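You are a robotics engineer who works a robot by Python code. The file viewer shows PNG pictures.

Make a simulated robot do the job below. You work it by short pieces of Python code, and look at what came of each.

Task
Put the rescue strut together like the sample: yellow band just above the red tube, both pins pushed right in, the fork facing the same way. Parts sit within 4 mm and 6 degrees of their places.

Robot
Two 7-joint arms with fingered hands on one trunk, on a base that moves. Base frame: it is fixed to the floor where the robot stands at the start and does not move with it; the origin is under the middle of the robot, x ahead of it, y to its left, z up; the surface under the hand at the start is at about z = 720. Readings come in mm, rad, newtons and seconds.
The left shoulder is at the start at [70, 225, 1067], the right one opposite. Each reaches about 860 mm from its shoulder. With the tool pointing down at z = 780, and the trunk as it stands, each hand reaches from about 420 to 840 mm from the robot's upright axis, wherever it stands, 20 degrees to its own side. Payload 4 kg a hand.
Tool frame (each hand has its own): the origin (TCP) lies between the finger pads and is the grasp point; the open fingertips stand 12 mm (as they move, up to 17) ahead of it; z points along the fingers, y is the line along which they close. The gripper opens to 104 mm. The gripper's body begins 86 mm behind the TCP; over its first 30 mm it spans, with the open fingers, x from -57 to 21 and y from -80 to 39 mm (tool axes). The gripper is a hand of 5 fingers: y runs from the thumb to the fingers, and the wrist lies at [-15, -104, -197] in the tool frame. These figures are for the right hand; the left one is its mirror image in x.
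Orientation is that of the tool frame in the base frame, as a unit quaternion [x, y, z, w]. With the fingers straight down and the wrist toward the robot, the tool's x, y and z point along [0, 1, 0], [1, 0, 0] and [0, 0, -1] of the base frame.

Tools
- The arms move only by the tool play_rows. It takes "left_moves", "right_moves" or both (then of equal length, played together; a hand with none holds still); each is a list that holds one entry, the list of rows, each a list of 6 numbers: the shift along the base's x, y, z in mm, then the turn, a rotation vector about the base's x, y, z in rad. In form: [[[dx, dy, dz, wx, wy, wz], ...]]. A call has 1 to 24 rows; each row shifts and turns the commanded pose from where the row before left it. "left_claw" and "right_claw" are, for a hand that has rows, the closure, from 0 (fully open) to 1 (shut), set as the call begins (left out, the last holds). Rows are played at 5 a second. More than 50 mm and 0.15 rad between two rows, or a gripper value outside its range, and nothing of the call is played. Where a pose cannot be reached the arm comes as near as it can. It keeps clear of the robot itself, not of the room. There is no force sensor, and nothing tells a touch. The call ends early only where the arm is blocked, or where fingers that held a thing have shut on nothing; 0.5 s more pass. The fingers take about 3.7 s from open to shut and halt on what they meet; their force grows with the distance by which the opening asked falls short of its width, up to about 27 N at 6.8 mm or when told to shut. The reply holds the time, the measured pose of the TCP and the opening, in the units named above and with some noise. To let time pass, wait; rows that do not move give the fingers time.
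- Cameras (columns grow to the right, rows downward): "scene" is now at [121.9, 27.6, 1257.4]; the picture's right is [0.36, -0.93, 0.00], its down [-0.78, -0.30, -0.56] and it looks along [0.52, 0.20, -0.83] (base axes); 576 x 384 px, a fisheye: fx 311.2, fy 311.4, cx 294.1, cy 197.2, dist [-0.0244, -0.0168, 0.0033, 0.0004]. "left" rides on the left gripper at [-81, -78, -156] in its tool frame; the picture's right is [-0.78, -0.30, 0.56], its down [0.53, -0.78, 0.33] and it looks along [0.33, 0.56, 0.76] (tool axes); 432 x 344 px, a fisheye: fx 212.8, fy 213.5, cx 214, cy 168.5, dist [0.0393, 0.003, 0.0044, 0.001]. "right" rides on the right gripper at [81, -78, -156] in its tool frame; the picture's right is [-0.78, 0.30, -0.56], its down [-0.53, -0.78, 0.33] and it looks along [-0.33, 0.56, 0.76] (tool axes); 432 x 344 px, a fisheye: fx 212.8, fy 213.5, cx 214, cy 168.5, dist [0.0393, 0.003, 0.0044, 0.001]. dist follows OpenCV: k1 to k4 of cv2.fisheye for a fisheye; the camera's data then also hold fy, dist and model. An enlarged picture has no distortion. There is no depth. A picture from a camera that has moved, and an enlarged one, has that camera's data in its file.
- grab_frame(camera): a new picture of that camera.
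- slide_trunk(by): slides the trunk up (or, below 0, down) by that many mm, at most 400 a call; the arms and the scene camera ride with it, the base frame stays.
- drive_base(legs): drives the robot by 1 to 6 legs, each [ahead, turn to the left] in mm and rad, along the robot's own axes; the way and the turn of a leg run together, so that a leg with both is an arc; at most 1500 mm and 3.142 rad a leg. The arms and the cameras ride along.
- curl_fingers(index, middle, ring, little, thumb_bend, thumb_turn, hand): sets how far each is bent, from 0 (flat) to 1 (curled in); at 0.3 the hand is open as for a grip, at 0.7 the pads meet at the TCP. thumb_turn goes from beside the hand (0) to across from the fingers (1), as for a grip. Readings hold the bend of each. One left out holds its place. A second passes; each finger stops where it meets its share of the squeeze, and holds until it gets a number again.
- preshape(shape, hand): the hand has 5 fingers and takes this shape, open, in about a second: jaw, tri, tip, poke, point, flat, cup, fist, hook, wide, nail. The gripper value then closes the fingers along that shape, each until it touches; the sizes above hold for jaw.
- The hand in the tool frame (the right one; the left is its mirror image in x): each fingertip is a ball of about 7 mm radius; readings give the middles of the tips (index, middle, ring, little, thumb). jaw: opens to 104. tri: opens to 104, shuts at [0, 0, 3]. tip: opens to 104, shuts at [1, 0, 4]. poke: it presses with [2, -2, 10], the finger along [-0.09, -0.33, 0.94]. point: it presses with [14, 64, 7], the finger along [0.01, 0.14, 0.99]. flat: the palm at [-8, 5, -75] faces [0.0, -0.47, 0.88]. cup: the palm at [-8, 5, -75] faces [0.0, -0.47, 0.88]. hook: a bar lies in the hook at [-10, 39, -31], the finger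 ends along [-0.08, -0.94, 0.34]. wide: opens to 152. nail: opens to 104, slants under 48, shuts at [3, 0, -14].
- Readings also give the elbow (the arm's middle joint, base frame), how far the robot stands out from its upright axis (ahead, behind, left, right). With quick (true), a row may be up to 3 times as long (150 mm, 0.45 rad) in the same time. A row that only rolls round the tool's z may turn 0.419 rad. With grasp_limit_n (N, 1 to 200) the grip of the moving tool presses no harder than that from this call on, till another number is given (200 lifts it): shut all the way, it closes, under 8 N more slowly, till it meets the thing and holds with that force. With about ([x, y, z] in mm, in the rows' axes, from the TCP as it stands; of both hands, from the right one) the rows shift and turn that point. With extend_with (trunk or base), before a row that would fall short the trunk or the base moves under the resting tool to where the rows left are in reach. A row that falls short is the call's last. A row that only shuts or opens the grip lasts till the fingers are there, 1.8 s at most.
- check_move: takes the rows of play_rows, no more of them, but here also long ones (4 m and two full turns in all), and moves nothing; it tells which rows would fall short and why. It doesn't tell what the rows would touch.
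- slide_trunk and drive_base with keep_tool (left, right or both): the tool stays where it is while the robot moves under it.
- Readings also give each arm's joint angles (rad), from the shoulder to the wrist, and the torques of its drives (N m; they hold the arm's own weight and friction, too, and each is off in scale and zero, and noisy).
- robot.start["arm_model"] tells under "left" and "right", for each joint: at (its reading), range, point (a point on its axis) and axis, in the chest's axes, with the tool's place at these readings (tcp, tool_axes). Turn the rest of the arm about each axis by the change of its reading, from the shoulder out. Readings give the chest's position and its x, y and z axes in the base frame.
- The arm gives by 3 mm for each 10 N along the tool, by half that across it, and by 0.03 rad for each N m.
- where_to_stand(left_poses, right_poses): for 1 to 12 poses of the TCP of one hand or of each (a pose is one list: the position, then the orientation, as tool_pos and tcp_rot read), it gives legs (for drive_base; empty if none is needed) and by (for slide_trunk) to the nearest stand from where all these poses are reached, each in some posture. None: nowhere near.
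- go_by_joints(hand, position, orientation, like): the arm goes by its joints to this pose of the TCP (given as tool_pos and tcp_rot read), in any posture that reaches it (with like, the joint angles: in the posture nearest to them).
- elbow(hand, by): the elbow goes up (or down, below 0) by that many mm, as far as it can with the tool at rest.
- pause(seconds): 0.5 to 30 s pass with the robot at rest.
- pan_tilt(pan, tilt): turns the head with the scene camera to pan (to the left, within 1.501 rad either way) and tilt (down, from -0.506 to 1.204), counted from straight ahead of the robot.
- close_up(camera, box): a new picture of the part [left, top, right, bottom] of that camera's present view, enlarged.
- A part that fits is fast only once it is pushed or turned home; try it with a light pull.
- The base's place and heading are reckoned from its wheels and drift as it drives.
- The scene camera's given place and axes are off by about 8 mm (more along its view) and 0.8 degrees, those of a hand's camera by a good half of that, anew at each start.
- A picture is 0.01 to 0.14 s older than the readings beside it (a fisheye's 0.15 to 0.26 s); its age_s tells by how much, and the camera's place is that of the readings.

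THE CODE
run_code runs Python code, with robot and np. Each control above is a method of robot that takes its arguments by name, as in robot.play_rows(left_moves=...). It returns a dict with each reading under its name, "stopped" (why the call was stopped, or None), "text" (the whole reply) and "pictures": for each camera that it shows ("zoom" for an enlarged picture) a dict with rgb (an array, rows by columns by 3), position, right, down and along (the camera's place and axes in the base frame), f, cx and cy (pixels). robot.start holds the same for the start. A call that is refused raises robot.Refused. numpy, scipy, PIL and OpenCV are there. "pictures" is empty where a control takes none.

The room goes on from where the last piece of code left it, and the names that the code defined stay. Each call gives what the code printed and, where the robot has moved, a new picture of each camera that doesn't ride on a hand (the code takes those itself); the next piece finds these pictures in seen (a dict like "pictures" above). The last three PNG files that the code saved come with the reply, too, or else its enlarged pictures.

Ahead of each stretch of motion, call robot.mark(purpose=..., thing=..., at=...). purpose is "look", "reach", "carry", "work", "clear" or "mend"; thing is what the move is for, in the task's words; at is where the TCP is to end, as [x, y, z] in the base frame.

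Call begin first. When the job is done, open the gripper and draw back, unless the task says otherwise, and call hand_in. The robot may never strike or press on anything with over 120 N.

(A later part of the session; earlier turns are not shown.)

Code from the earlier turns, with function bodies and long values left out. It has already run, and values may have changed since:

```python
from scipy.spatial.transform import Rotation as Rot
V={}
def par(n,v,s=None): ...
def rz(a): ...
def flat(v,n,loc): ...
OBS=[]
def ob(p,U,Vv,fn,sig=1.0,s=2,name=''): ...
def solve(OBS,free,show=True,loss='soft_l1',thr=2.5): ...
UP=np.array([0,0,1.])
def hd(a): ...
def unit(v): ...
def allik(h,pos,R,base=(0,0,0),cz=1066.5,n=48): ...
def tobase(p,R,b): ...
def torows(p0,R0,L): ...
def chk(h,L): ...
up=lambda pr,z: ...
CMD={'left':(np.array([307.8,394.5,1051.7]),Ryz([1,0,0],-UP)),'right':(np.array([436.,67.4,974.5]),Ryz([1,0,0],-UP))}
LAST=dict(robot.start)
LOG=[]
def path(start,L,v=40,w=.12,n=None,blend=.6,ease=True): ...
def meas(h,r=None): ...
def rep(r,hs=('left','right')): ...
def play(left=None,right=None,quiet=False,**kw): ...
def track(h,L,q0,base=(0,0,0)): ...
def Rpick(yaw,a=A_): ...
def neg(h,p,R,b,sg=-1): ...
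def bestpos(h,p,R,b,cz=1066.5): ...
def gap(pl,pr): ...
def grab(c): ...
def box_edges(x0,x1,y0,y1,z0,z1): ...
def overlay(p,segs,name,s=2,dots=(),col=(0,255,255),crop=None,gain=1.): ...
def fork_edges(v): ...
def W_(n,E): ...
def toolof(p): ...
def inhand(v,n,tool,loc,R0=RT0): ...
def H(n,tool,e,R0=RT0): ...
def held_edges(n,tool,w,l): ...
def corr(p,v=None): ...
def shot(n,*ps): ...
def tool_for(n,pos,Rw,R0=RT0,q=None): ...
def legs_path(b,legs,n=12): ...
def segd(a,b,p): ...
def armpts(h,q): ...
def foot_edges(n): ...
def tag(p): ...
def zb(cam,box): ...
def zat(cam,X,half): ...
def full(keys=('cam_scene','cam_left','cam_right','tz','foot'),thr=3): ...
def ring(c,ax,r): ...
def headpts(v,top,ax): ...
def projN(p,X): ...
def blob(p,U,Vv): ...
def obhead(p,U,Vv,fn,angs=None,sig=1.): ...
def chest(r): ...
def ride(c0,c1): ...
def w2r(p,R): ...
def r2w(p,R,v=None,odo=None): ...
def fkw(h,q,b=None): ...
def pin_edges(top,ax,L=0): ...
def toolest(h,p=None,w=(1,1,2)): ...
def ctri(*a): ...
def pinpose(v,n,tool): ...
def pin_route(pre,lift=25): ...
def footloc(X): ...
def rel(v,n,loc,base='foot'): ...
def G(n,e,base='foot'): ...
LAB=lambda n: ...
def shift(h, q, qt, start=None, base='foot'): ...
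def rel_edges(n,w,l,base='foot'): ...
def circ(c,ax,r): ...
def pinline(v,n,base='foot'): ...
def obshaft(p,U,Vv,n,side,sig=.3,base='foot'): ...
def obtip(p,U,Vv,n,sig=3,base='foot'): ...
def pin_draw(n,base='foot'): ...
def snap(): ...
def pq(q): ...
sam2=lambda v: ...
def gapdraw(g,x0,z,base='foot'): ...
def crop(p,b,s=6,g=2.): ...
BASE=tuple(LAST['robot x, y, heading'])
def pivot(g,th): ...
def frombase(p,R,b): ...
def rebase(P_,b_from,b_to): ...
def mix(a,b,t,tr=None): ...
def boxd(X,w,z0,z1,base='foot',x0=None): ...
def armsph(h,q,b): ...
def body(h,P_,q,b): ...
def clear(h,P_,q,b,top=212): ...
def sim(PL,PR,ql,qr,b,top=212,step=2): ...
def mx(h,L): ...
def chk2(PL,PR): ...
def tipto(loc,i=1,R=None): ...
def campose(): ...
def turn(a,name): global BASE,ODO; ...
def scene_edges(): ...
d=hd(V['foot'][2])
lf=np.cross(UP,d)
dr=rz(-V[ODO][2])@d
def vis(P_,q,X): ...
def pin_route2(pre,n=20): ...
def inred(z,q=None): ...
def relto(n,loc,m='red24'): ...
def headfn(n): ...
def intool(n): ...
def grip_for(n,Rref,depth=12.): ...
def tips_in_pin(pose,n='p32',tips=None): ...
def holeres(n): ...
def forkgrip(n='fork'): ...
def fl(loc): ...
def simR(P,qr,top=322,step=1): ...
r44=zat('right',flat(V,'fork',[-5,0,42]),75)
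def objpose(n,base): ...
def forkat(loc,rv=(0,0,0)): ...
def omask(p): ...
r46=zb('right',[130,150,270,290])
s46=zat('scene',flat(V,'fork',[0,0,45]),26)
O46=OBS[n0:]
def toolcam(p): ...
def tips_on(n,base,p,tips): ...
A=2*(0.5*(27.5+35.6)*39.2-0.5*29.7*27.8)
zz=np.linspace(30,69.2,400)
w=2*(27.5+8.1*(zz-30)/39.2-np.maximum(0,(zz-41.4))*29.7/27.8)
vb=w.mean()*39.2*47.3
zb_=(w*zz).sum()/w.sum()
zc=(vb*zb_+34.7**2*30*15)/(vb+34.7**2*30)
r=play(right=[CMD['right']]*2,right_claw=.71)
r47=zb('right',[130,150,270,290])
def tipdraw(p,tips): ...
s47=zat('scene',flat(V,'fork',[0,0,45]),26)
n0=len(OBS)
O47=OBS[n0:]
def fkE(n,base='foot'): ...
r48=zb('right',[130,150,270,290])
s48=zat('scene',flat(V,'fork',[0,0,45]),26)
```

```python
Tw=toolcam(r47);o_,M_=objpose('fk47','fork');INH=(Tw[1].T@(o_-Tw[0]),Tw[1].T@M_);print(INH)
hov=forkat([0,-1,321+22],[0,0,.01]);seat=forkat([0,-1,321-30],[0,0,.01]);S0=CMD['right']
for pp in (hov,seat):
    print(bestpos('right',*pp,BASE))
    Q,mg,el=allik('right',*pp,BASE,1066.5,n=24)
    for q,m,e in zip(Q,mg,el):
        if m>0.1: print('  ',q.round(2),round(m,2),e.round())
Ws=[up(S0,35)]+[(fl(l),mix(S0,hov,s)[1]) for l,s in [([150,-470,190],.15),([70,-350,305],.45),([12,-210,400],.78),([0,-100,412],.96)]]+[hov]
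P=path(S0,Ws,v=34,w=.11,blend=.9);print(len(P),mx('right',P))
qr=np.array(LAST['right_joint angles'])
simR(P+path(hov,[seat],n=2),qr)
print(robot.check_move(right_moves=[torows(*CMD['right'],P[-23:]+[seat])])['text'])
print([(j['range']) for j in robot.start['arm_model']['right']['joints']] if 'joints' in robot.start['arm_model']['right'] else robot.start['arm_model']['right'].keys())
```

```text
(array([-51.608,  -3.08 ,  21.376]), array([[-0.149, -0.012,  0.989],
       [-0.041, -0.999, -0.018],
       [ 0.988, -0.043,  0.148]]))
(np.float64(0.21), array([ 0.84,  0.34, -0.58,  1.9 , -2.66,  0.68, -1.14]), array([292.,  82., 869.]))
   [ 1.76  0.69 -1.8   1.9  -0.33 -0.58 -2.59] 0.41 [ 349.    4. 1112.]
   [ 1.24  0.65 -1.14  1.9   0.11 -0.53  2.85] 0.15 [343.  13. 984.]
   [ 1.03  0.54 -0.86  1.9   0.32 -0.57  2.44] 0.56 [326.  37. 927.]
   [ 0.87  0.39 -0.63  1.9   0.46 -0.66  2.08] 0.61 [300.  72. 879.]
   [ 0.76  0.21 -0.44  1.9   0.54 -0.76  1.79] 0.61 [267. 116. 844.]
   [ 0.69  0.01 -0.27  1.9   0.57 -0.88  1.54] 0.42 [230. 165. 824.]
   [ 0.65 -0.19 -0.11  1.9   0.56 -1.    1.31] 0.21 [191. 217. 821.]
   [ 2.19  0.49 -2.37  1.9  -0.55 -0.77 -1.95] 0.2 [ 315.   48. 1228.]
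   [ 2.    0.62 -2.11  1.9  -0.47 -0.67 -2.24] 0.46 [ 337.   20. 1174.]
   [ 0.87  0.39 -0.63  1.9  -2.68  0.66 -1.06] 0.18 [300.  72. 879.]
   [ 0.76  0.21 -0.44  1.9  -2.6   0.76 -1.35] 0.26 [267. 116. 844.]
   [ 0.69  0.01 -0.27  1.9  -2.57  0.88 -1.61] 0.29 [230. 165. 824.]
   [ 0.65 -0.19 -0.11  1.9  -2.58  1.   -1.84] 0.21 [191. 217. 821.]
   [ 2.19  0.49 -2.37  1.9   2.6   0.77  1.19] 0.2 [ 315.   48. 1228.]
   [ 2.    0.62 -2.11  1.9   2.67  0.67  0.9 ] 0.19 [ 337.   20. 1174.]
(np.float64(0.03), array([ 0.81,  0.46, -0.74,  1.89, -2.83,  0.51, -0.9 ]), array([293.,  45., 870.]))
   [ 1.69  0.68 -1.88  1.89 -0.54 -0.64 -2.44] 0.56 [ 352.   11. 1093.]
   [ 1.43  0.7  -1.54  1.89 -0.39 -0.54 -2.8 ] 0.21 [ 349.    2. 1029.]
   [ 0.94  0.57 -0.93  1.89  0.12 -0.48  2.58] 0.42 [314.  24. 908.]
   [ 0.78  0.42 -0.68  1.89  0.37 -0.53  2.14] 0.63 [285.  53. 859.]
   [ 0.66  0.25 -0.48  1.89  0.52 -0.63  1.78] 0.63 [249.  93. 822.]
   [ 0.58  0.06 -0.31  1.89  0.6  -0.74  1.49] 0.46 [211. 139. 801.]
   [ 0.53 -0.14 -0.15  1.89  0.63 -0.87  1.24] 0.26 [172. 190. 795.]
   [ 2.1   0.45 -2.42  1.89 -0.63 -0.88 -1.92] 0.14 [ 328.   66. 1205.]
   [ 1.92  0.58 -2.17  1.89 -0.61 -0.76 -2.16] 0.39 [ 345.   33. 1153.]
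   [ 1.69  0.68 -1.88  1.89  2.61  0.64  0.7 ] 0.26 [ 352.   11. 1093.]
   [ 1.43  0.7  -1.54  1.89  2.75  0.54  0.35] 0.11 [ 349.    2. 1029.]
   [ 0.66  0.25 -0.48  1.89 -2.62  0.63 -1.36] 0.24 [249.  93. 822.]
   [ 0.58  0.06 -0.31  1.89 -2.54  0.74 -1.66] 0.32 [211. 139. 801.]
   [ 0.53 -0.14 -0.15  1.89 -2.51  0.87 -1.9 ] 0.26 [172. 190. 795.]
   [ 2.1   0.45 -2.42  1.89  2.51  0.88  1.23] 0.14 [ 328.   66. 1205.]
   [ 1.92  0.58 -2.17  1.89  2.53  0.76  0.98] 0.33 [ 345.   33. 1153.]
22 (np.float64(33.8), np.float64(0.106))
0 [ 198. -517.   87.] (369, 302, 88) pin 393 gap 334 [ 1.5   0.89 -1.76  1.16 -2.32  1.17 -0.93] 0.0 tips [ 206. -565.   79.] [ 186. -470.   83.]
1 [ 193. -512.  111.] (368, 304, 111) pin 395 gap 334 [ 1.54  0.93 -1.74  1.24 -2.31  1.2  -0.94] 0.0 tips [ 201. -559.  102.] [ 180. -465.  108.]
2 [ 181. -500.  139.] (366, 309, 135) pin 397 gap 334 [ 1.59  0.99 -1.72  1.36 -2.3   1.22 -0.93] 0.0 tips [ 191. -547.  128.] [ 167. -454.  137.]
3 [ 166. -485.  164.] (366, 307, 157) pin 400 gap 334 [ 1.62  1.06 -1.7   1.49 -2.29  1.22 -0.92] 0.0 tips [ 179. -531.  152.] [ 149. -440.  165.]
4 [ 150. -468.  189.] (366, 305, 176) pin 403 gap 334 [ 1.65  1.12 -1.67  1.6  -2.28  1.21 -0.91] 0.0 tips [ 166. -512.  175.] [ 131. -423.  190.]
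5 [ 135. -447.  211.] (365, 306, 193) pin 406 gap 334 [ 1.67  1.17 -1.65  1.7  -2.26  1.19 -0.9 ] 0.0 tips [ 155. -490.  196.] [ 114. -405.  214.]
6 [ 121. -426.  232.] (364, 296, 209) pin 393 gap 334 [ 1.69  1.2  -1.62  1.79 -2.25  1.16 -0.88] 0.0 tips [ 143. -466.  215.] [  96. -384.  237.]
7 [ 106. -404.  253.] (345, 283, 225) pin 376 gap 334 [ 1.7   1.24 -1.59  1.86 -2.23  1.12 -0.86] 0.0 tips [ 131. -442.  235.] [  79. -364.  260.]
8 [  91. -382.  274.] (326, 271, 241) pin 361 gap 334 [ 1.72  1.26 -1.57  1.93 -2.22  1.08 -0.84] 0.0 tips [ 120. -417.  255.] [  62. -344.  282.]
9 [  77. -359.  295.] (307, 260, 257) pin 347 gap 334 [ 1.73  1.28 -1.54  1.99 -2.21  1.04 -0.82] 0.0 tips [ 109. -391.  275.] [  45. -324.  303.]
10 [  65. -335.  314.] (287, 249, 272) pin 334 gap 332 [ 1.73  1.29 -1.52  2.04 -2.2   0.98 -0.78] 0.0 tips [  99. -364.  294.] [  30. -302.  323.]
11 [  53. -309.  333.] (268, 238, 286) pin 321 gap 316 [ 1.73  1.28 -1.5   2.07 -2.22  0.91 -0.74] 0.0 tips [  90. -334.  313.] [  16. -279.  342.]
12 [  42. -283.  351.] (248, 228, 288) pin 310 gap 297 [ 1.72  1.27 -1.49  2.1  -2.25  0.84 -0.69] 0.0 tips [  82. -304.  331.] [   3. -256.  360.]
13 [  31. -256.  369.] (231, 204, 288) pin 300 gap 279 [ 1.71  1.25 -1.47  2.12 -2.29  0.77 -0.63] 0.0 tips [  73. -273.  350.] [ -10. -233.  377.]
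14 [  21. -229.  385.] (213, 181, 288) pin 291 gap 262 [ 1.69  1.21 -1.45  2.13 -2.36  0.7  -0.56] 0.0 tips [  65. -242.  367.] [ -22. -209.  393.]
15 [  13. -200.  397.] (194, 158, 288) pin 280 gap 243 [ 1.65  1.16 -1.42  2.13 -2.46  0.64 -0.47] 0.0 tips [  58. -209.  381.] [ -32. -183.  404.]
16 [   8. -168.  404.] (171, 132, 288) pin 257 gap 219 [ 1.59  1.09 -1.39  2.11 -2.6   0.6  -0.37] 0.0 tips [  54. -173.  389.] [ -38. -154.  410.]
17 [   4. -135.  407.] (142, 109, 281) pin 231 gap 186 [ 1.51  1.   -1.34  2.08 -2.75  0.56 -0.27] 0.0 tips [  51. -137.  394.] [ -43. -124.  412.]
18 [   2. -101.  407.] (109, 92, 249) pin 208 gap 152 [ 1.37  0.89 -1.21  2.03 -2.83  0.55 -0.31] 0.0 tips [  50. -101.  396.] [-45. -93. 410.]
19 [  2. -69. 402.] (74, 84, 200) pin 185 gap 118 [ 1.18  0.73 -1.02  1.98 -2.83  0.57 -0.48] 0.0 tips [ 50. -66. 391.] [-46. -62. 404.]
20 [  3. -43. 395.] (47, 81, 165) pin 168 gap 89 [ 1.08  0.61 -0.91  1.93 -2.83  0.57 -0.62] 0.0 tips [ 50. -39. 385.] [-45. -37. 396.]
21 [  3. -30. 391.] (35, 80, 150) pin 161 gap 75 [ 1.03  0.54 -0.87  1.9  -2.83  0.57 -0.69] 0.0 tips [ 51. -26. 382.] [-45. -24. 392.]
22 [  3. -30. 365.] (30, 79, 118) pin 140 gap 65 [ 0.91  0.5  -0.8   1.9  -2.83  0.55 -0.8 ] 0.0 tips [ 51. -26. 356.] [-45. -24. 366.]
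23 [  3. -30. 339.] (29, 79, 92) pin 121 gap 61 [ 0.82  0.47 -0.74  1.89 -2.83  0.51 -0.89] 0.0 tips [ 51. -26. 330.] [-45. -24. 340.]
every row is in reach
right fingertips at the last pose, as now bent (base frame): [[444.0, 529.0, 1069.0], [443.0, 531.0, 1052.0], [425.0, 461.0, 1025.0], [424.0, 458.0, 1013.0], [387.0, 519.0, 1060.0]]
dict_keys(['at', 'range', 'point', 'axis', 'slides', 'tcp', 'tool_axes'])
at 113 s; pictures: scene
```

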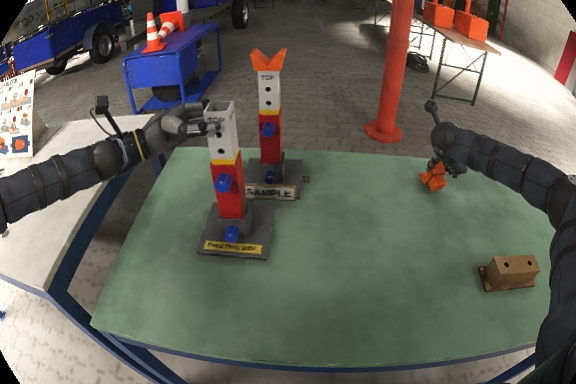

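```python
Wm=(fl([115,-430,165]),mix(S0,hov,.52)[1])
P=path(S0,[(fl([180,-500,118]),mix(S0,hov,.13)[1]),Wm],v=30,w=.11,blend=.7);print(len(P),mx('right',P))
simR(P,qr,step=2)
c=robot.check_move(right_moves=[torows(*CMD['right'],P)])['text'];print(c)
if c.startswith('every row'):
    robot.mark(purpose='carry',thing='fork',at=[float(x) for x in seat[0]])
    r=play(right=P);print(r['right_fingertips'],r['right_joint torques'])
    def inhandE(p):
        Tw=toolcam(p);f=lambda a:Tw[0]+Tw[1]@(INH[0]+INH[1]@np.array(a,float));return [(f(a),f(b)) for a,b in fork_edges(V)]
    r49=zb('right',[130,150,270,290]);overlay(r49,inhandE(r49),'a.png',gain=1.4)
```

```text
10 (np.float64(21.6), np.float64(0.105))
1 [ 188. -508.   99.] (380, 320, 94) pin 402 gap 334 [ 1.51  0.98 -1.74  1.3  -2.33  1.1  -0.9 ] 0.0 tips [ 200. -554.   88.] [ 173. -462.   98.]
3 [ 169. -488.  126.] (400, 336, 109) pin 420 gap 334 [ 1.52  1.13 -1.7   1.49 -2.33  0.95 -0.89] 0.0 tips [ 187. -530.  111.] [ 148. -445.  129.]
5 [ 148. -466.  141.] (413, 336, 112) pin 435 gap 334 [ 1.49  1.25 -1.68  1.63 -2.35  0.75 -0.87] 0.0 tips [ 174. -503.  123.] [ 121. -426.  147.]
7 [ 127. -443.  156.] (396, 327, 117) pin 416 gap 334 [ 1.45  1.33 -1.66  1.71 -2.37  0.52 -0.84] 0.0 tips [ 160. -474.  136.] [  95. -409.  164.]
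9 [ 115. -430.  165.] (387, 322, 120) pin 405 gap 334 [ 1.41  1.37 -1.66  1.74 -2.4   0.37 -0.81] 0.0 tips [ 151. -457.  145.] [  79. -399.  174.]
every row is in reach
right fingertips at the last pose, as now bent (base frame): [[642.0, 151.0, 886.0], [636.0, 146.0, 872.0], [584.0, 93.0, 892.0], [577.0, 85.0, 884.0], [587.0, 170.0, 890.0]]
right t 115.1 pos [614.8 155.5 886.5] err [0.1 0.9 0.8] [ 0.002 -0.002  0.002] open 36.0 q [ 1.4   1.38 -1.63  1.75 -2.38  0.37 -0.83]
[[9.0, 25.7, 3.9], [-8.8, 26.5, 3.9], [-25.1, -4.0, -64.9], [-37.1, -4.6, -70.9], [-0.8, -31.3, 2.8]] [9.91, 2.32, 7.92, 1.07, -0.44, -0.92, 0.07]
at 115 s; pictures: scene, a.png
```

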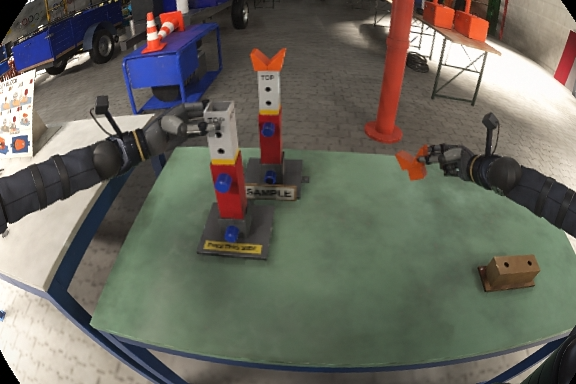

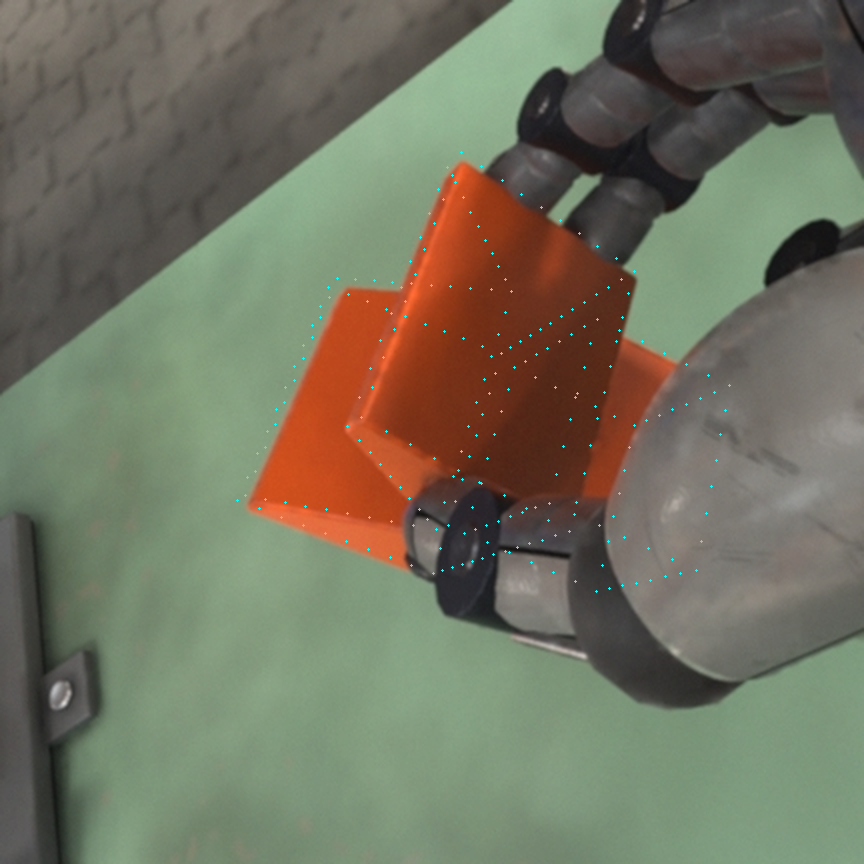

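```python
qr=np.array(LAST['right_joint angles'])
hov=forkat([0,-3,321+22],[0,0,.01])
Ws=[(fl(l),mix(S0,hov,s)[1]) for l,s in [([60,-340,310],.58),([12,-210,398],.82),([0,-105,408],.97)]]+[hov]
P=path(CMD['right'],Ws,v=30,w=.09,blend=.9);print(len(P),mx('right',P))
simR(P+path(hov,[seat],n=2),qr)
print(robot.check_move(right_moves=[torows(*CMD['right'],P+[seat])])['text'])
s2=forkat([0,-1,291],[.09,0,.01]);print(s2[1][:,2],seat[1][:,2]);print(robot.check_move(right_moves=[torows(*CMD['right'],P+[s2])])['text']);simR(P+path(hov,[s2],n=4),qr,step=30)
```

```text
20 (np.float64(28.5), np.float64(0.071))
0 [ 112. -424.  174.] (381, 318, 129) pin 399 gap 334 [ 1.41  1.38 -1.62  1.76 -2.38  0.4  -0.82] 0.0 tips [ 147. -451.  154.] [  76. -393.  183.]
1 [ 105. -413.  193.] (369, 310, 147) pin 388 gap 334 [ 1.43  1.39 -1.61  1.81 -2.36  0.44 -0.83] 0.0 tips [ 141. -439.  173.] [  68. -382.  201.]
2 [  96. -399.  216.] (355, 299, 169) pin 375 gap 334 [ 1.47  1.4  -1.59  1.87 -2.33  0.49 -0.83] 0.0 tips [ 132. -424.  196.] [  59. -369.  225.]
3 [  87. -384.  239.] (341, 290, 192) pin 364 gap 334 [ 1.51  1.4  -1.57  1.92 -2.3   0.55 -0.84] 0.0 tips [ 124. -409.  219.] [  50. -355.  248.]
4 [  78. -370.  262.] (328, 280, 214) pin 354 gap 334 [ 1.54  1.4  -1.54  1.97 -2.28  0.6  -0.84] 0.0 tips [ 116. -394.  242.] [  41. -341.  271.]
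5 [  70. -355.  284.] (314, 272, 236) pin 346 gap 334 [ 1.58  1.39 -1.52  2.   -2.25  0.66 -0.83] 0.0 tips [ 108. -379.  265.] [  32. -327.  293.]
6 [  61. -338.  305.] (299, 262, 256) pin 338 gap 334 [ 1.61  1.38 -1.49  2.04 -2.23  0.69 -0.81] 0.0 tips [ 100. -361.  286.] [  22. -311.  314.]
7 [  52. -319.  323.] (282, 252, 272) pin 328 gap 329 [ 1.62  1.36 -1.48  2.06 -2.24  0.68 -0.78] 0.0 tips [  92. -339.  304.] [  13. -293.  332.]
8 [  44. -297.  339.] (264, 239, 286) pin 318 gap 312 [ 1.62  1.34 -1.46  2.09 -2.27  0.66 -0.73] 0.0 tips [  85. -315.  320.] [   3. -273.  348.]
9 [  36. -274.  355.] (247, 218, 288) pin 308 gap 295 [ 1.62  1.31 -1.44  2.1  -2.31  0.63 -0.68] 0.0 tips [  78. -290.  336.] [  -7. -252.  363.]
10 [  27. -252.  370.] (231, 198, 288) pin 299 gap 279 [ 1.61  1.28 -1.42  2.12 -2.36  0.6  -0.61] 0.0 tips [  71. -264.  352.] [ -16. -232.  377.]
11 [  20. -228.  384.] (215, 179, 288) pin 291 gap 264 [ 1.6   1.24 -1.4   2.12 -2.42  0.58 -0.55] 0.0 tips [  65. -238.  367.] [ -25. -211.  391.]
12 [  13. -204.  395.] (198, 158, 288) pin 281 gap 247 [ 1.57  1.18 -1.37  2.12 -2.51  0.55 -0.47] 0.0 tips [  59. -211.  379.] [ -32. -189.  401.]
13 [   9. -177.  400.] (178, 136, 284) pin 261 gap 226 [ 1.52  1.12 -1.34  2.11 -2.62  0.53 -0.39] 0.0 tips [  55. -182.  386.] [ -38. -164.  406.]
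14 [   5. -149.  404.] (155, 116, 273) pin 239 gap 198 [ 1.46  1.04 -1.3   2.09 -2.73  0.52 -0.31] 0.0 tips [  52. -151.  391.] [ -42. -139.  408.]
15 [   3. -121.  405.] (126, 99, 258) pin 219 gap 169 [ 1.39  0.95 -1.24  2.05 -2.83  0.51 -0.28] 0.0 tips [  50. -121.  393.] [ -45. -113.  408.]
16 [  1. -93. 403.] (98, 88, 221) pin 199 gap 141 [ 1.24  0.83 -1.09  2.01 -2.83  0.53 -0.4 ] 0.0 tips [ 49. -91. 393.] [-46. -86. 406.]
17 [  2. -65. 398.] (69, 83, 188) pin 181 gap 112 [ 1.14  0.71 -0.98  1.97 -2.83  0.55 -0.53] 0.0 tips [ 50. -62. 389.] [-46. -59. 400.]
18 [  3. -43. 393.] (47, 81, 163) pin 168 gap 89 [ 1.07  0.6  -0.91  1.93 -2.83  0.56 -0.63] 0.0 tips [ 51. -39. 384.] [-45. -37. 395.]
19 [  3. -32. 391.] (36, 80, 151) pin 162 gap 77 [ 1.03  0.55 -0.87  1.9  -2.83  0.57 -0.68] 0.0 tips [ 51. -28. 382.] [-45. -26. 392.]
20 [  3. -31. 365.] (31, 79, 119) pin 141 gap 66 [ 0.92  0.5  -0.8   1.9  -2.83  0.55 -0.8 ] 0.0 tips [ 51. -27. 356.] [-45. -25. 366.]
21 [  3. -30. 339.] (29, 79, 92) pin 121 gap 61 [ 0.82  0.47 -0.74  1.89 -2.83  0.51 -0.89] 0.0 tips [ 51. -26. 330.] [-45. -24. 340.]
every row is in reach
right fingertips at the last pose, as now bent (base frame): [[444.0, 529.0, 1069.0], [443.0, 531.0, 1051.0], [425.0, 461.0, 1025.0], [425.0, 457.0, 1013.0], [388.0, 519.0, 1060.0]]
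[-0.178  0.955  0.237] [-0.182  0.972  0.148]
every row is in reach
right fingertips at the last pose, as now bent (base frame): [[445.0, 524.0, 1066.0], [444.0, 528.0, 1049.0], [426.0, 460.0, 1017.0], [425.0, 457.0, 1004.0], [389.0, 515.0, 1057.0]]
23 [  3. -34. 336.] (30, 79, 63) pin 117 gap 62 [ 0.71  0.39 -0.64  1.88 -2.83  0.44 -0.97] 0.0 tips [ 51. -29. 327.] [-45. -29. 338.]
at 115 s; pictures: scene
```

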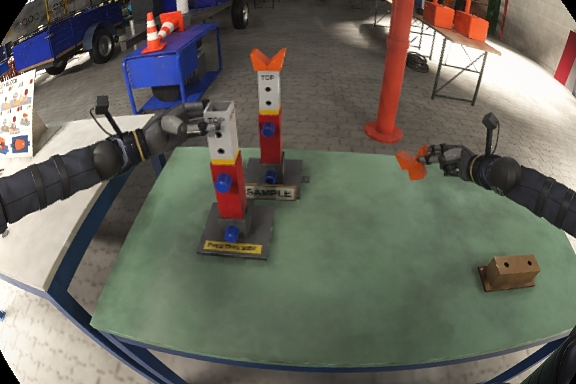

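```python
hov2=(hov[0],Rot.from_rotvec(dr*.045).as_matrix()@hov[1])
P=path(CMD['right'],Ws[:-1]+[hov2],v=30,w=.09,blend=.9);print(len(P),mx('right',P))
r=play(right=P);print(r['right_fingertips'],r['right_elbow'],r['left_tool_pos'])
par('fk50',np.r_[0,-3,343,0,0,np.pi/2+.01],[10,10,10,.2,.2,.2])
E=fkE('fk50')+rel_edges('grey29',V['gw'],V['gl'])
l50=zat('left',flat(V,'foot',[0,0,355]),85);overlay(l50,E,'a.png',gain=1.2)
r50=zat('right',flat(V,'foot',[0,-10,365]),80);overlay(r50,E,'b.png',gain=1.3)
s50=zat('scene',flat(V,'foot',[0,0,360]),42);overlay(s50,E,'c.png',gain=1.2)
```

```text
20 (np.float64(28.5), np.float64(0.071))
right t 119.5 pos [ 420.1  518.2 1111.9] err [ 0.8 -0.9  0.4] [-0.002 -0.003  0.002] open 36.0 q [ 0.97  0.51 -0.81  1.91 -2.86  0.55 -0.71]
[[8.7, 24.4, 4.0], [-9.3, 25.4, 4.3], [-25.1, -4.0, -64.9], [-37.1, -4.6, -70.9], [-0.2, -31.8, 3.2]] [318.5, 40.4, 908.8] [412.1, 552.6, 1015.6]
at 119 s; pictures: scene, a.png, b.png, c.png
```

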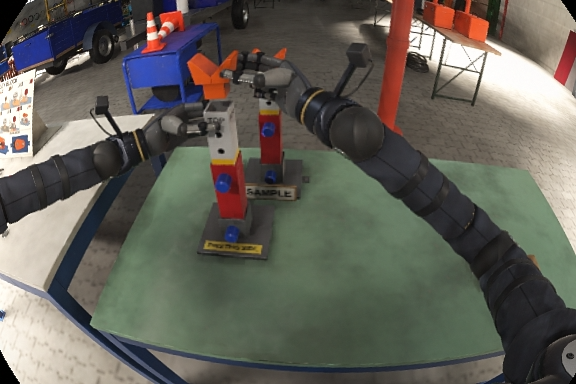

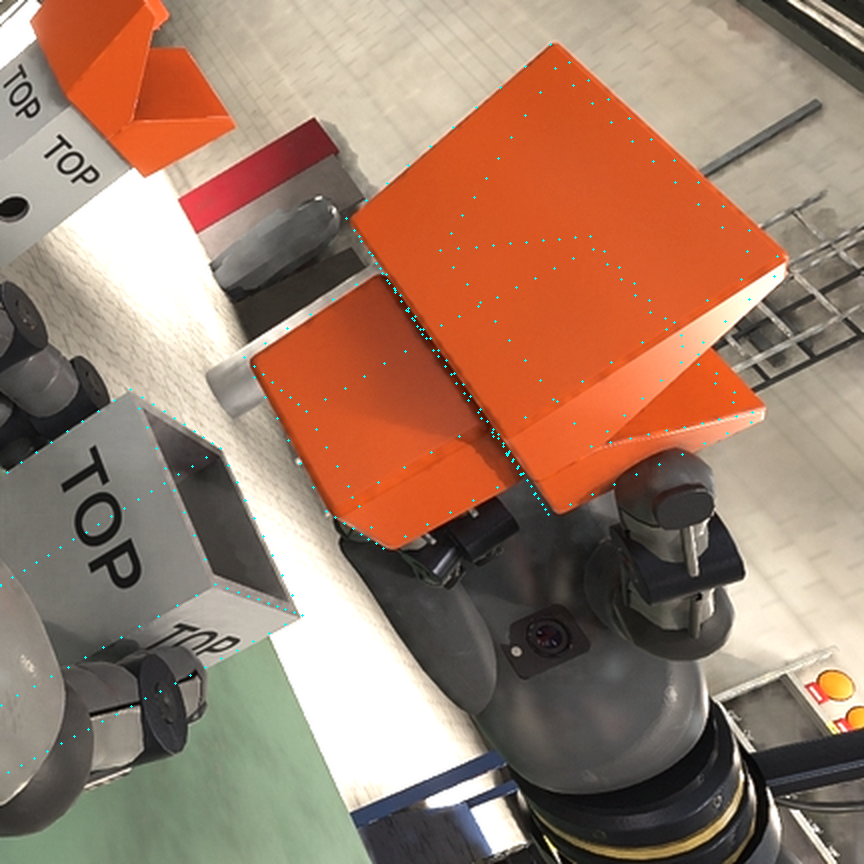

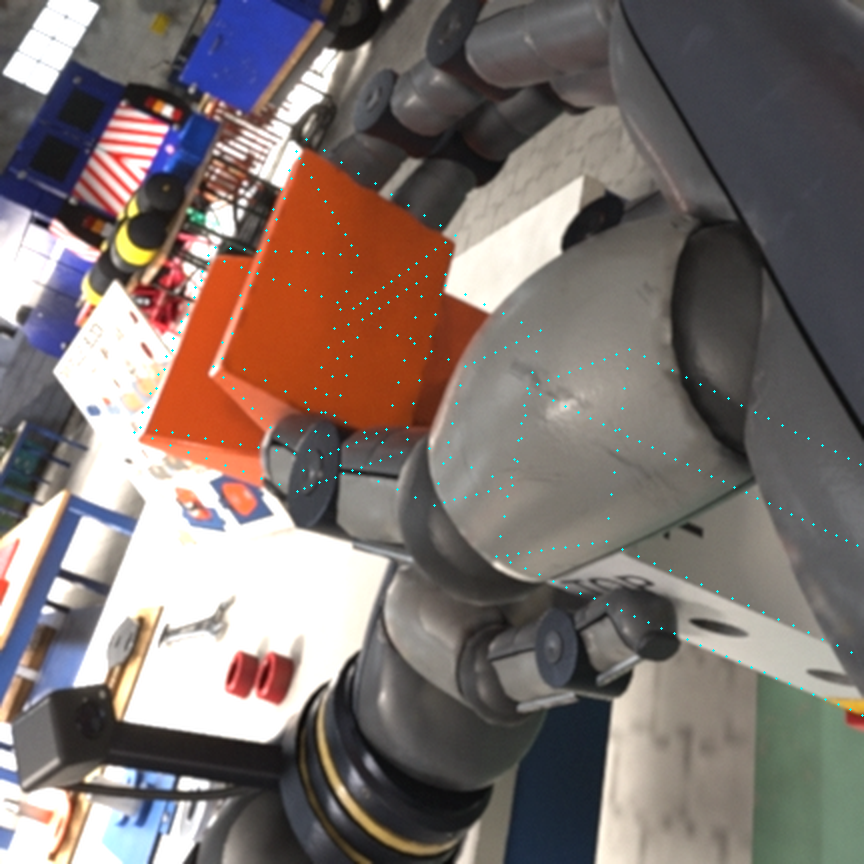

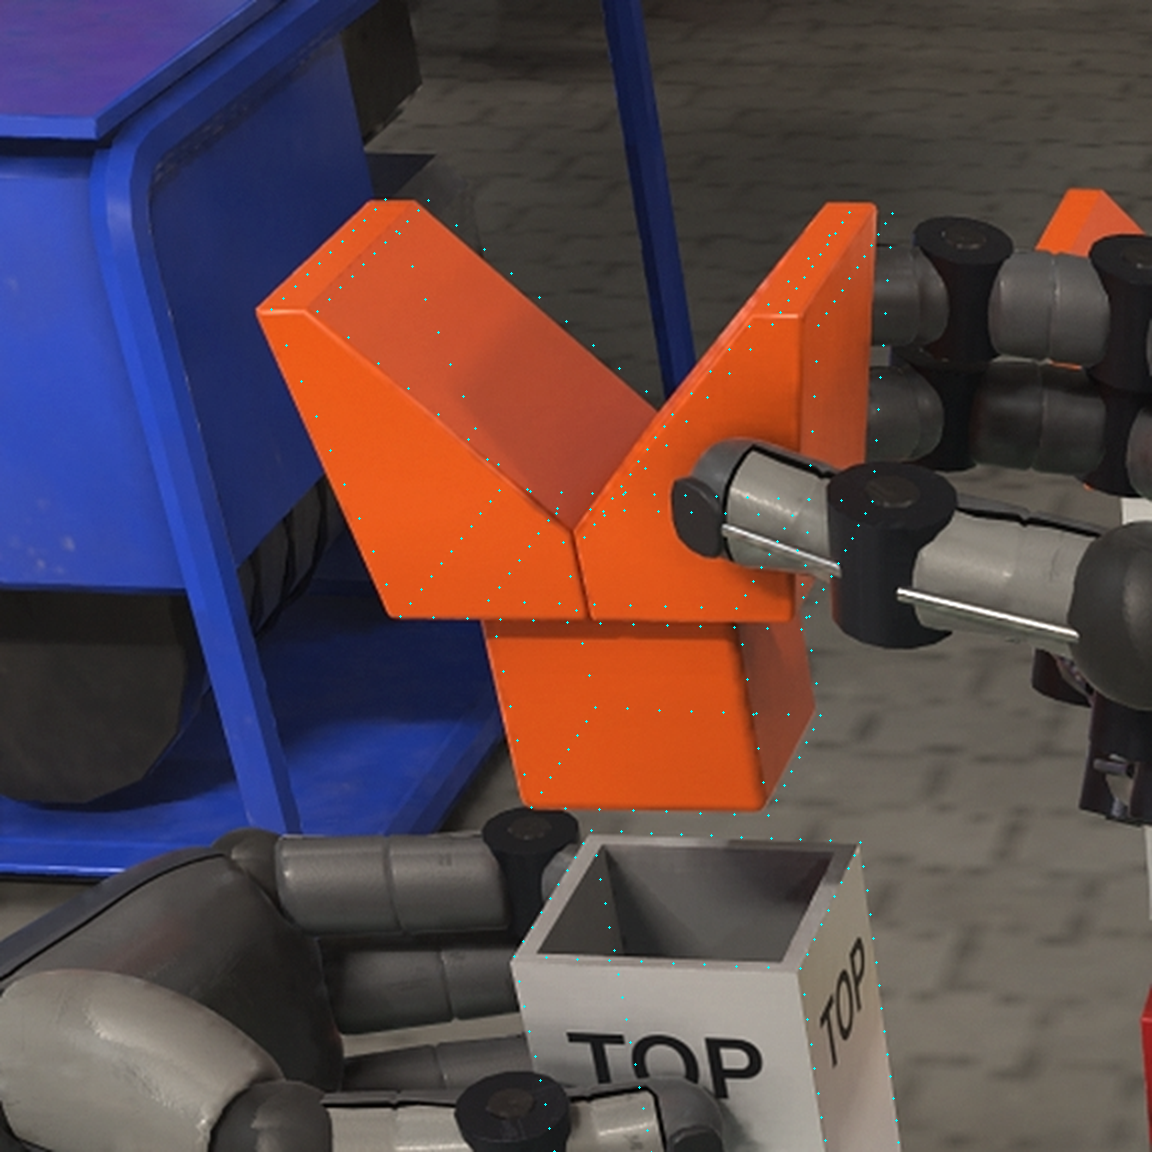

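```python
par('grey50',V['grey29']+[0,0,-.7,0,0,0],[1,1,1.5,.01,.01,.02])
n0=len(OBS)
for e,(U,W) in {'[ft,fd,fh1]':(256,309),'[ft,-fd,fh1]':(372,199),'[-ft,-fd,fh1]':(878,203),'[-ft,fd,fh1]':(802,315),'[fw,fd,fh0]':(389,617),'[-fw,fd,fh0]':(795,622),'[fs,fs,0]':(523,807),'[-fs,fs,0]':(765,811),'[-fs,-fs,0]':(816,707)}.items(): ob(s50,U,W,G('fk50',e),3,name=e)
for e,(U,W) in {'[-gw,gw,gl]':(511,961),'[-gw,-gw,gl]':(798,970),'[gw,-gw,gl]':(860,842),'[gw,gw,gl]':(591,836)}.items(): ob(s50,U,W,G('grey50',e),2,name=e)
for e,(U,W) in {'[ft,-fd,fh1]':(554,40),'[ft,fd,fh1]':(789,257),'[fw,-fd,fh0]':(351,220),'[fw,fd,fh0]':(503,432),'[-fw,fd,fh0]':(556,516),'[-ft,fd,fh1]':(765,416),'[fs,-fs,0]':(249,359),'[fs,fs,0]':(334,517),'[-fs,fs,0]':(390,550)}.items(): ob(l50,U,W,G('fk50',e),2.5,name=e)
for e,(U,W) in {'[-gw,gw,gl]':(213,584),'[-gw,-gw,gl]':(300,617),'[gw,-gw,gl]':(222,450),'[gw,gw,gl]':(130,393)}.items(): ob(l50,U,W,G('grey50',e),2,name=e)
O50=OBS[n0:];solve(O50,['fk50','grey50',l50['shot']])
def relrep(f,g):
    print('spigot end',relto(f,[0,0,0],g)-[0,0,V['gl']],'rot',(Rot.from_rotvec(V[g][3:]).inv()*Rot.from_rotvec(V[f][3:])*Rot.from_rotvec([0,0,-np.pi/2])).as_rotvec())
relrep('fk50','grey50')
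```

```text
rms 0.4920836548641319
fk50 [ -1.066  -2.599 343.943  -0.013   0.015   1.583] +- [0.563 0.291 0.248 0.005 0.004 0.005]
grey50 [ -0.445  -0.876 210.565   0.001   0.005   0.005] +- [0.679 0.611 0.307 0.005 0.005 0.006]
sh65 [-0.072  0.016 -0.139  0.    -0.     0.   ] +- [0.477 0.421 0.444 0.002 0.002 0.002]
spigot end [-1.358 -1.656 23.232] rot [-0.018 -0.004  0.008]
at 119 s; pictures: none, as the robot has not moved
```

```python
def onmouth(z,g='grey50'):
    q=inred(V['gl']+z,V[g]);return np.r_[q[:3],(Rot.from_rotvec(q[3:])*Rot.from_rotvec([0,0,np.pi/2])).as_rotvec()]
T=shift('right',V['fk50'],onmouth(3.5))
r=play(right=path(CMD['right'],[T],n=3))
par('fk51',onmouth(3.5),[5,5,5,.1,.1,.1])
E=fkE('fk51')+rel_edges('grey50',V['gw'],V['gl'])
l51=zat('left',flat(V,'foot',[0,0,332]),45);overlay(l51,E,'a.png',gain=1.2)
s51=zat('scene',flat(V,'foot',[0,0,335]),26);overlay(s51,E,'c.png',gain=1.2)
```

```text
right t 120.6 pos [ 419.7  519.7 1091.6] err [-0.6 -0.4  0.4] [-0.001 -0.001  0.004] open 36.0 q [ 0.85  0.44 -0.72  1.9  -2.85  0.54 -0.83]
at 121 s; pictures: scene, a.png, c.png
```

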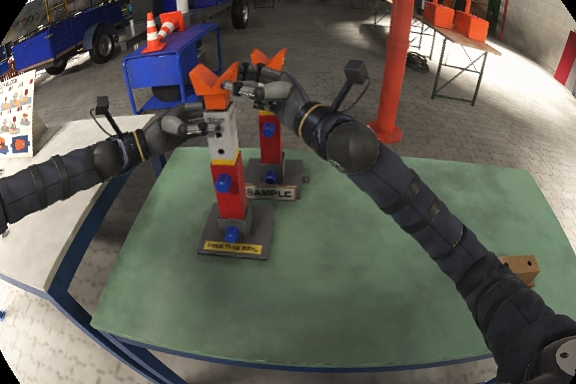

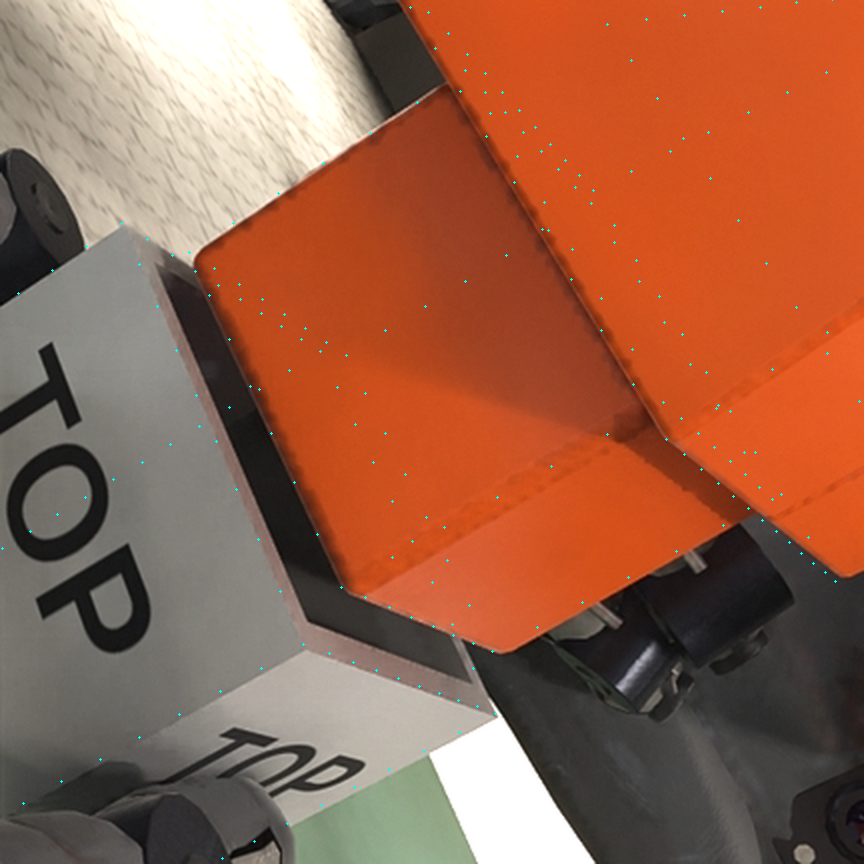

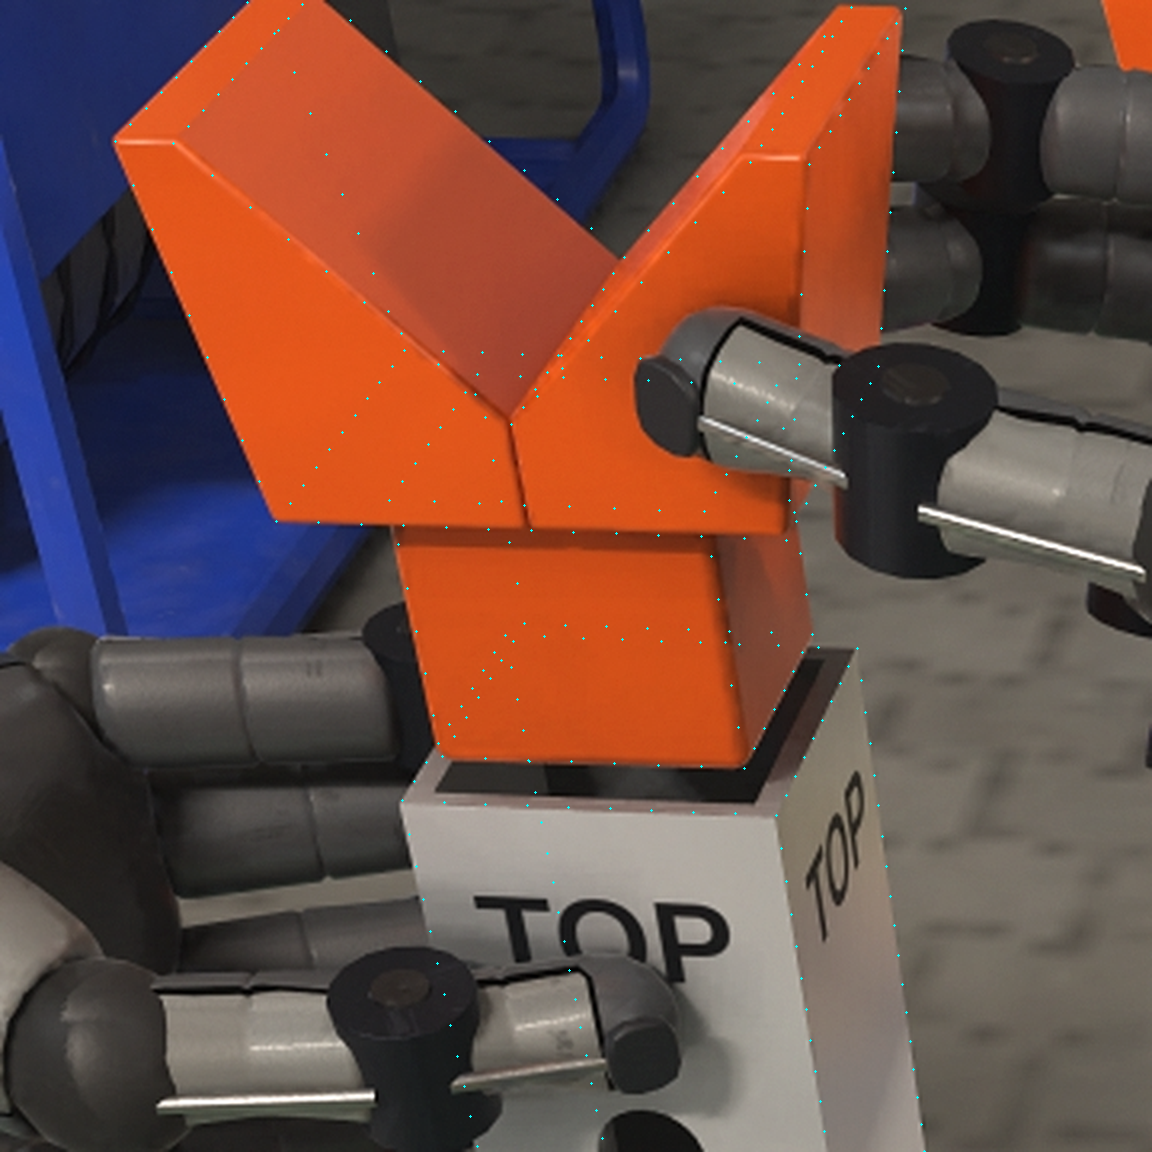

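```python
T=shift('right',onmouth(3.5),onmouth(-31.0))
robot.mark(purpose='carry',thing='fork',at=[float(x) for x in T[0]])
r=play(right=path(CMD['right'],[T],n=7));print(r['right_elbow'],r['right_fingertips'],r['right_joint torques'],LOG[-2]['right_joint torques'])
par('fk52',onmouth(-30),[5,5,5,.1,.1,.1])
E=fkE('fk52')+rel_edges('grey50',V['gw'],V['gl'])
l52=zat('left',flat(V,'foot',[20,0,332]),70);overlay(l52,E,'a.png',gain=1.2)
s52=zat('scene',flat(V,'foot',[0,0,325]),26);overlay(s52,E,'c.png',gain=1.2)
```

```text
right t 122.5 pos [ 419.1  520.6 1057. ] err [-1.   0.5  0.3] [ 0.002 -0.004  0.005] open 36.1 q [ 0.68  0.34 -0.6   1.89 -2.76  0.5  -1.1 ]
[262.8, 71.2, 834.6] [[8.7, 24.4, 4.0], [-8.3, 24.8, 3.3], [-25.1, -4.0, -64.9], [-37.1, -4.6, -70.9], [-0.5, -32.1, 2.9]] [13.0, 0.69, 2.48, 4.84, -0.06, -0.93, 0.01] [15.22, 0.51, 5.75, 5.08, -0.5, -1.34, 0.09]
at 122 s; pictures: scene, a.png, c.png
```

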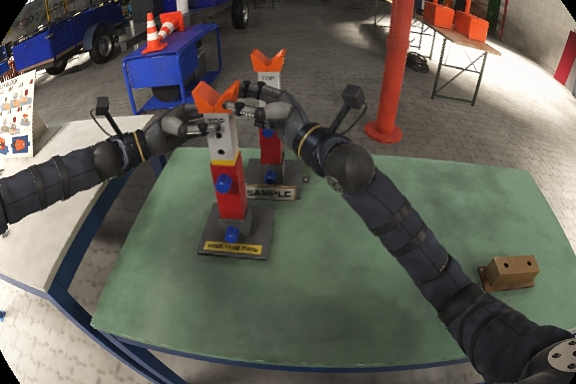

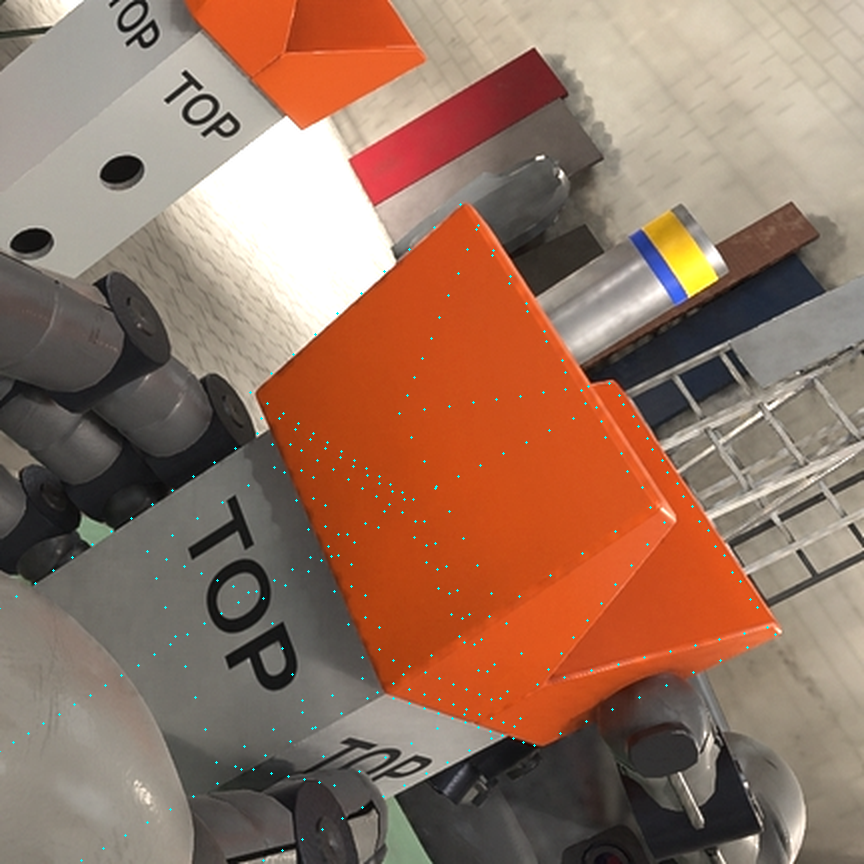

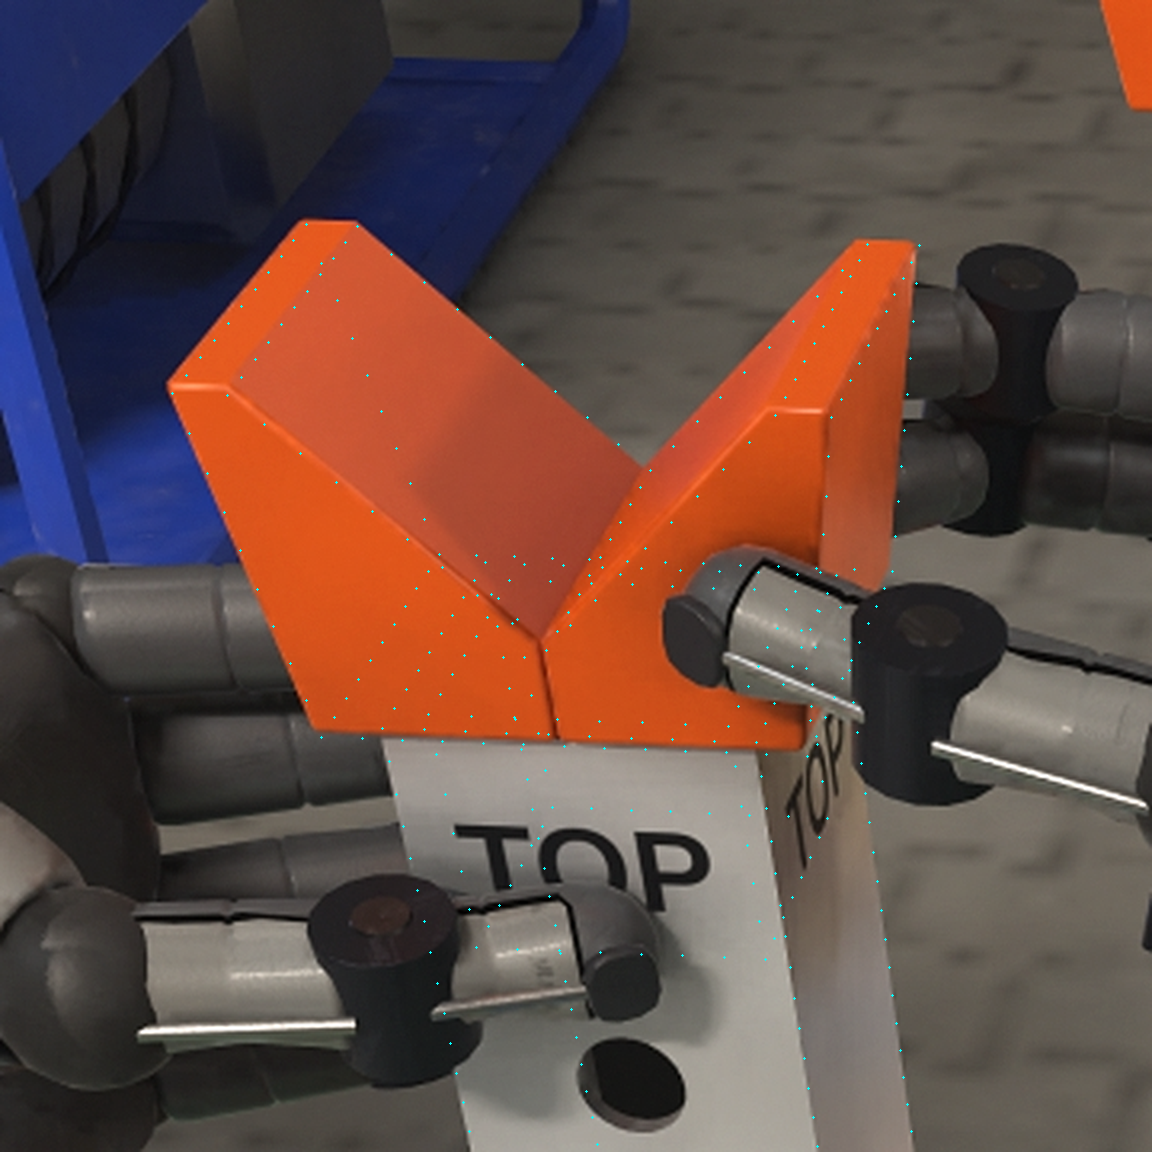

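```python
l53=zb('left',[115,244,215,344]);overlay(l53,[],'a.png',gain=1.4)
def headE(base,x,z): return pin_edges(flat(V,base,[x-29.5,0,z]),hd(V[base][2]))
print(V['so'],V['hh'],V['sam'])
s53=zat('scene',flat(V,'foot',[-35,0,V['hh']]),20);overlay(s53,headE('foot',-V['so'],V['hh']-1)+foot_edges('foot'),'b.png',gain=1.8)
s54=zat('scene',flat(V,'sam',[-35,0,V['hh']]),17);overlay(s54,headE('sam',-V['so'],V['hh']-1)+foot_edges('sam'),'c.png',gain=1.8)
L0=CMD['left'];R0=CMD['right']
PL=path(L0,[(L0[0]+lf*60,L0[1]),(L0[0]+lf*125-d*75,L0[1])],n=9)
PR=path(R0,[(R0[0]-lf*55-d*3+UP*10,Rot.from_rotvec(-d*.1).as_matrix()@R0[1]),(R0[0]-lf*150-d*25+UP*15,Rot.from_rotvec(-d*.45).as_matrix()@R0[1])],n=9)
print(mx('left',PL),mx('right',PR));print(chk2(PL,PR))
sim(PL,PR,np.array(LAST['left_joint angles']),np.array(LAST['right_joint angles']),BASE,top=362)
```

```text
30.377520184004464 41.70278333625661 [619.985 532.421   0.219]
(np.float64(21.5), np.float64(0.0)) (np.float64(22.3), np.float64(0.07))
every row is in reach
left fingertips at the last pose, as now bent (base frame): [[335.0, 659.0, 1023.0], [336.0, 660.0, 1006.0], [335.0, 663.0, 990.0], [349.0, 677.0, 975.0], [285.0, 649.0, 1017.0]]
right fingertips at the last pose, as now bent (base frame): [[452.0, 379.0, 1080.0], [452.0, 375.0, 1063.0], [436.0, 300.0, 1063.0], [436.0, 291.0, 1053.0], [396.0, 366.0, 1071.0]]
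0 L [  3.  10. 294.] (15, 96, 220) [ -28.  774. 1087.] R [  4. -40. 338.] (34, 79, 60) gap 78 e 0.0
2 L [ -0.  47. 294.] (43, 123, 220) [ -40.  779. 1091.] R [  0. -80. 344.] (72, 82, 86) gap 159 e 0.0
4 L [-20.  81. 294.] (71, 162, 220) [ -67.  788. 1094.] R [  -7. -120.  348.] (112, 101, 124) gap 235 e 0.0
6 L [-52. 109. 294.] (100, 204, 220) [-103.  797. 1096.] R [ -16. -158.  350.] (148, 130, 165) gap 303 e 0.0
8 L [-72. 126. 294.] (117, 230, 220) [-125.  801. 1097.] R [ -21. -181.  351.] (170, 148, 188) gap 334 e 0.0
at 122 s; pictures: scene, a.png, b.png, c.png
```

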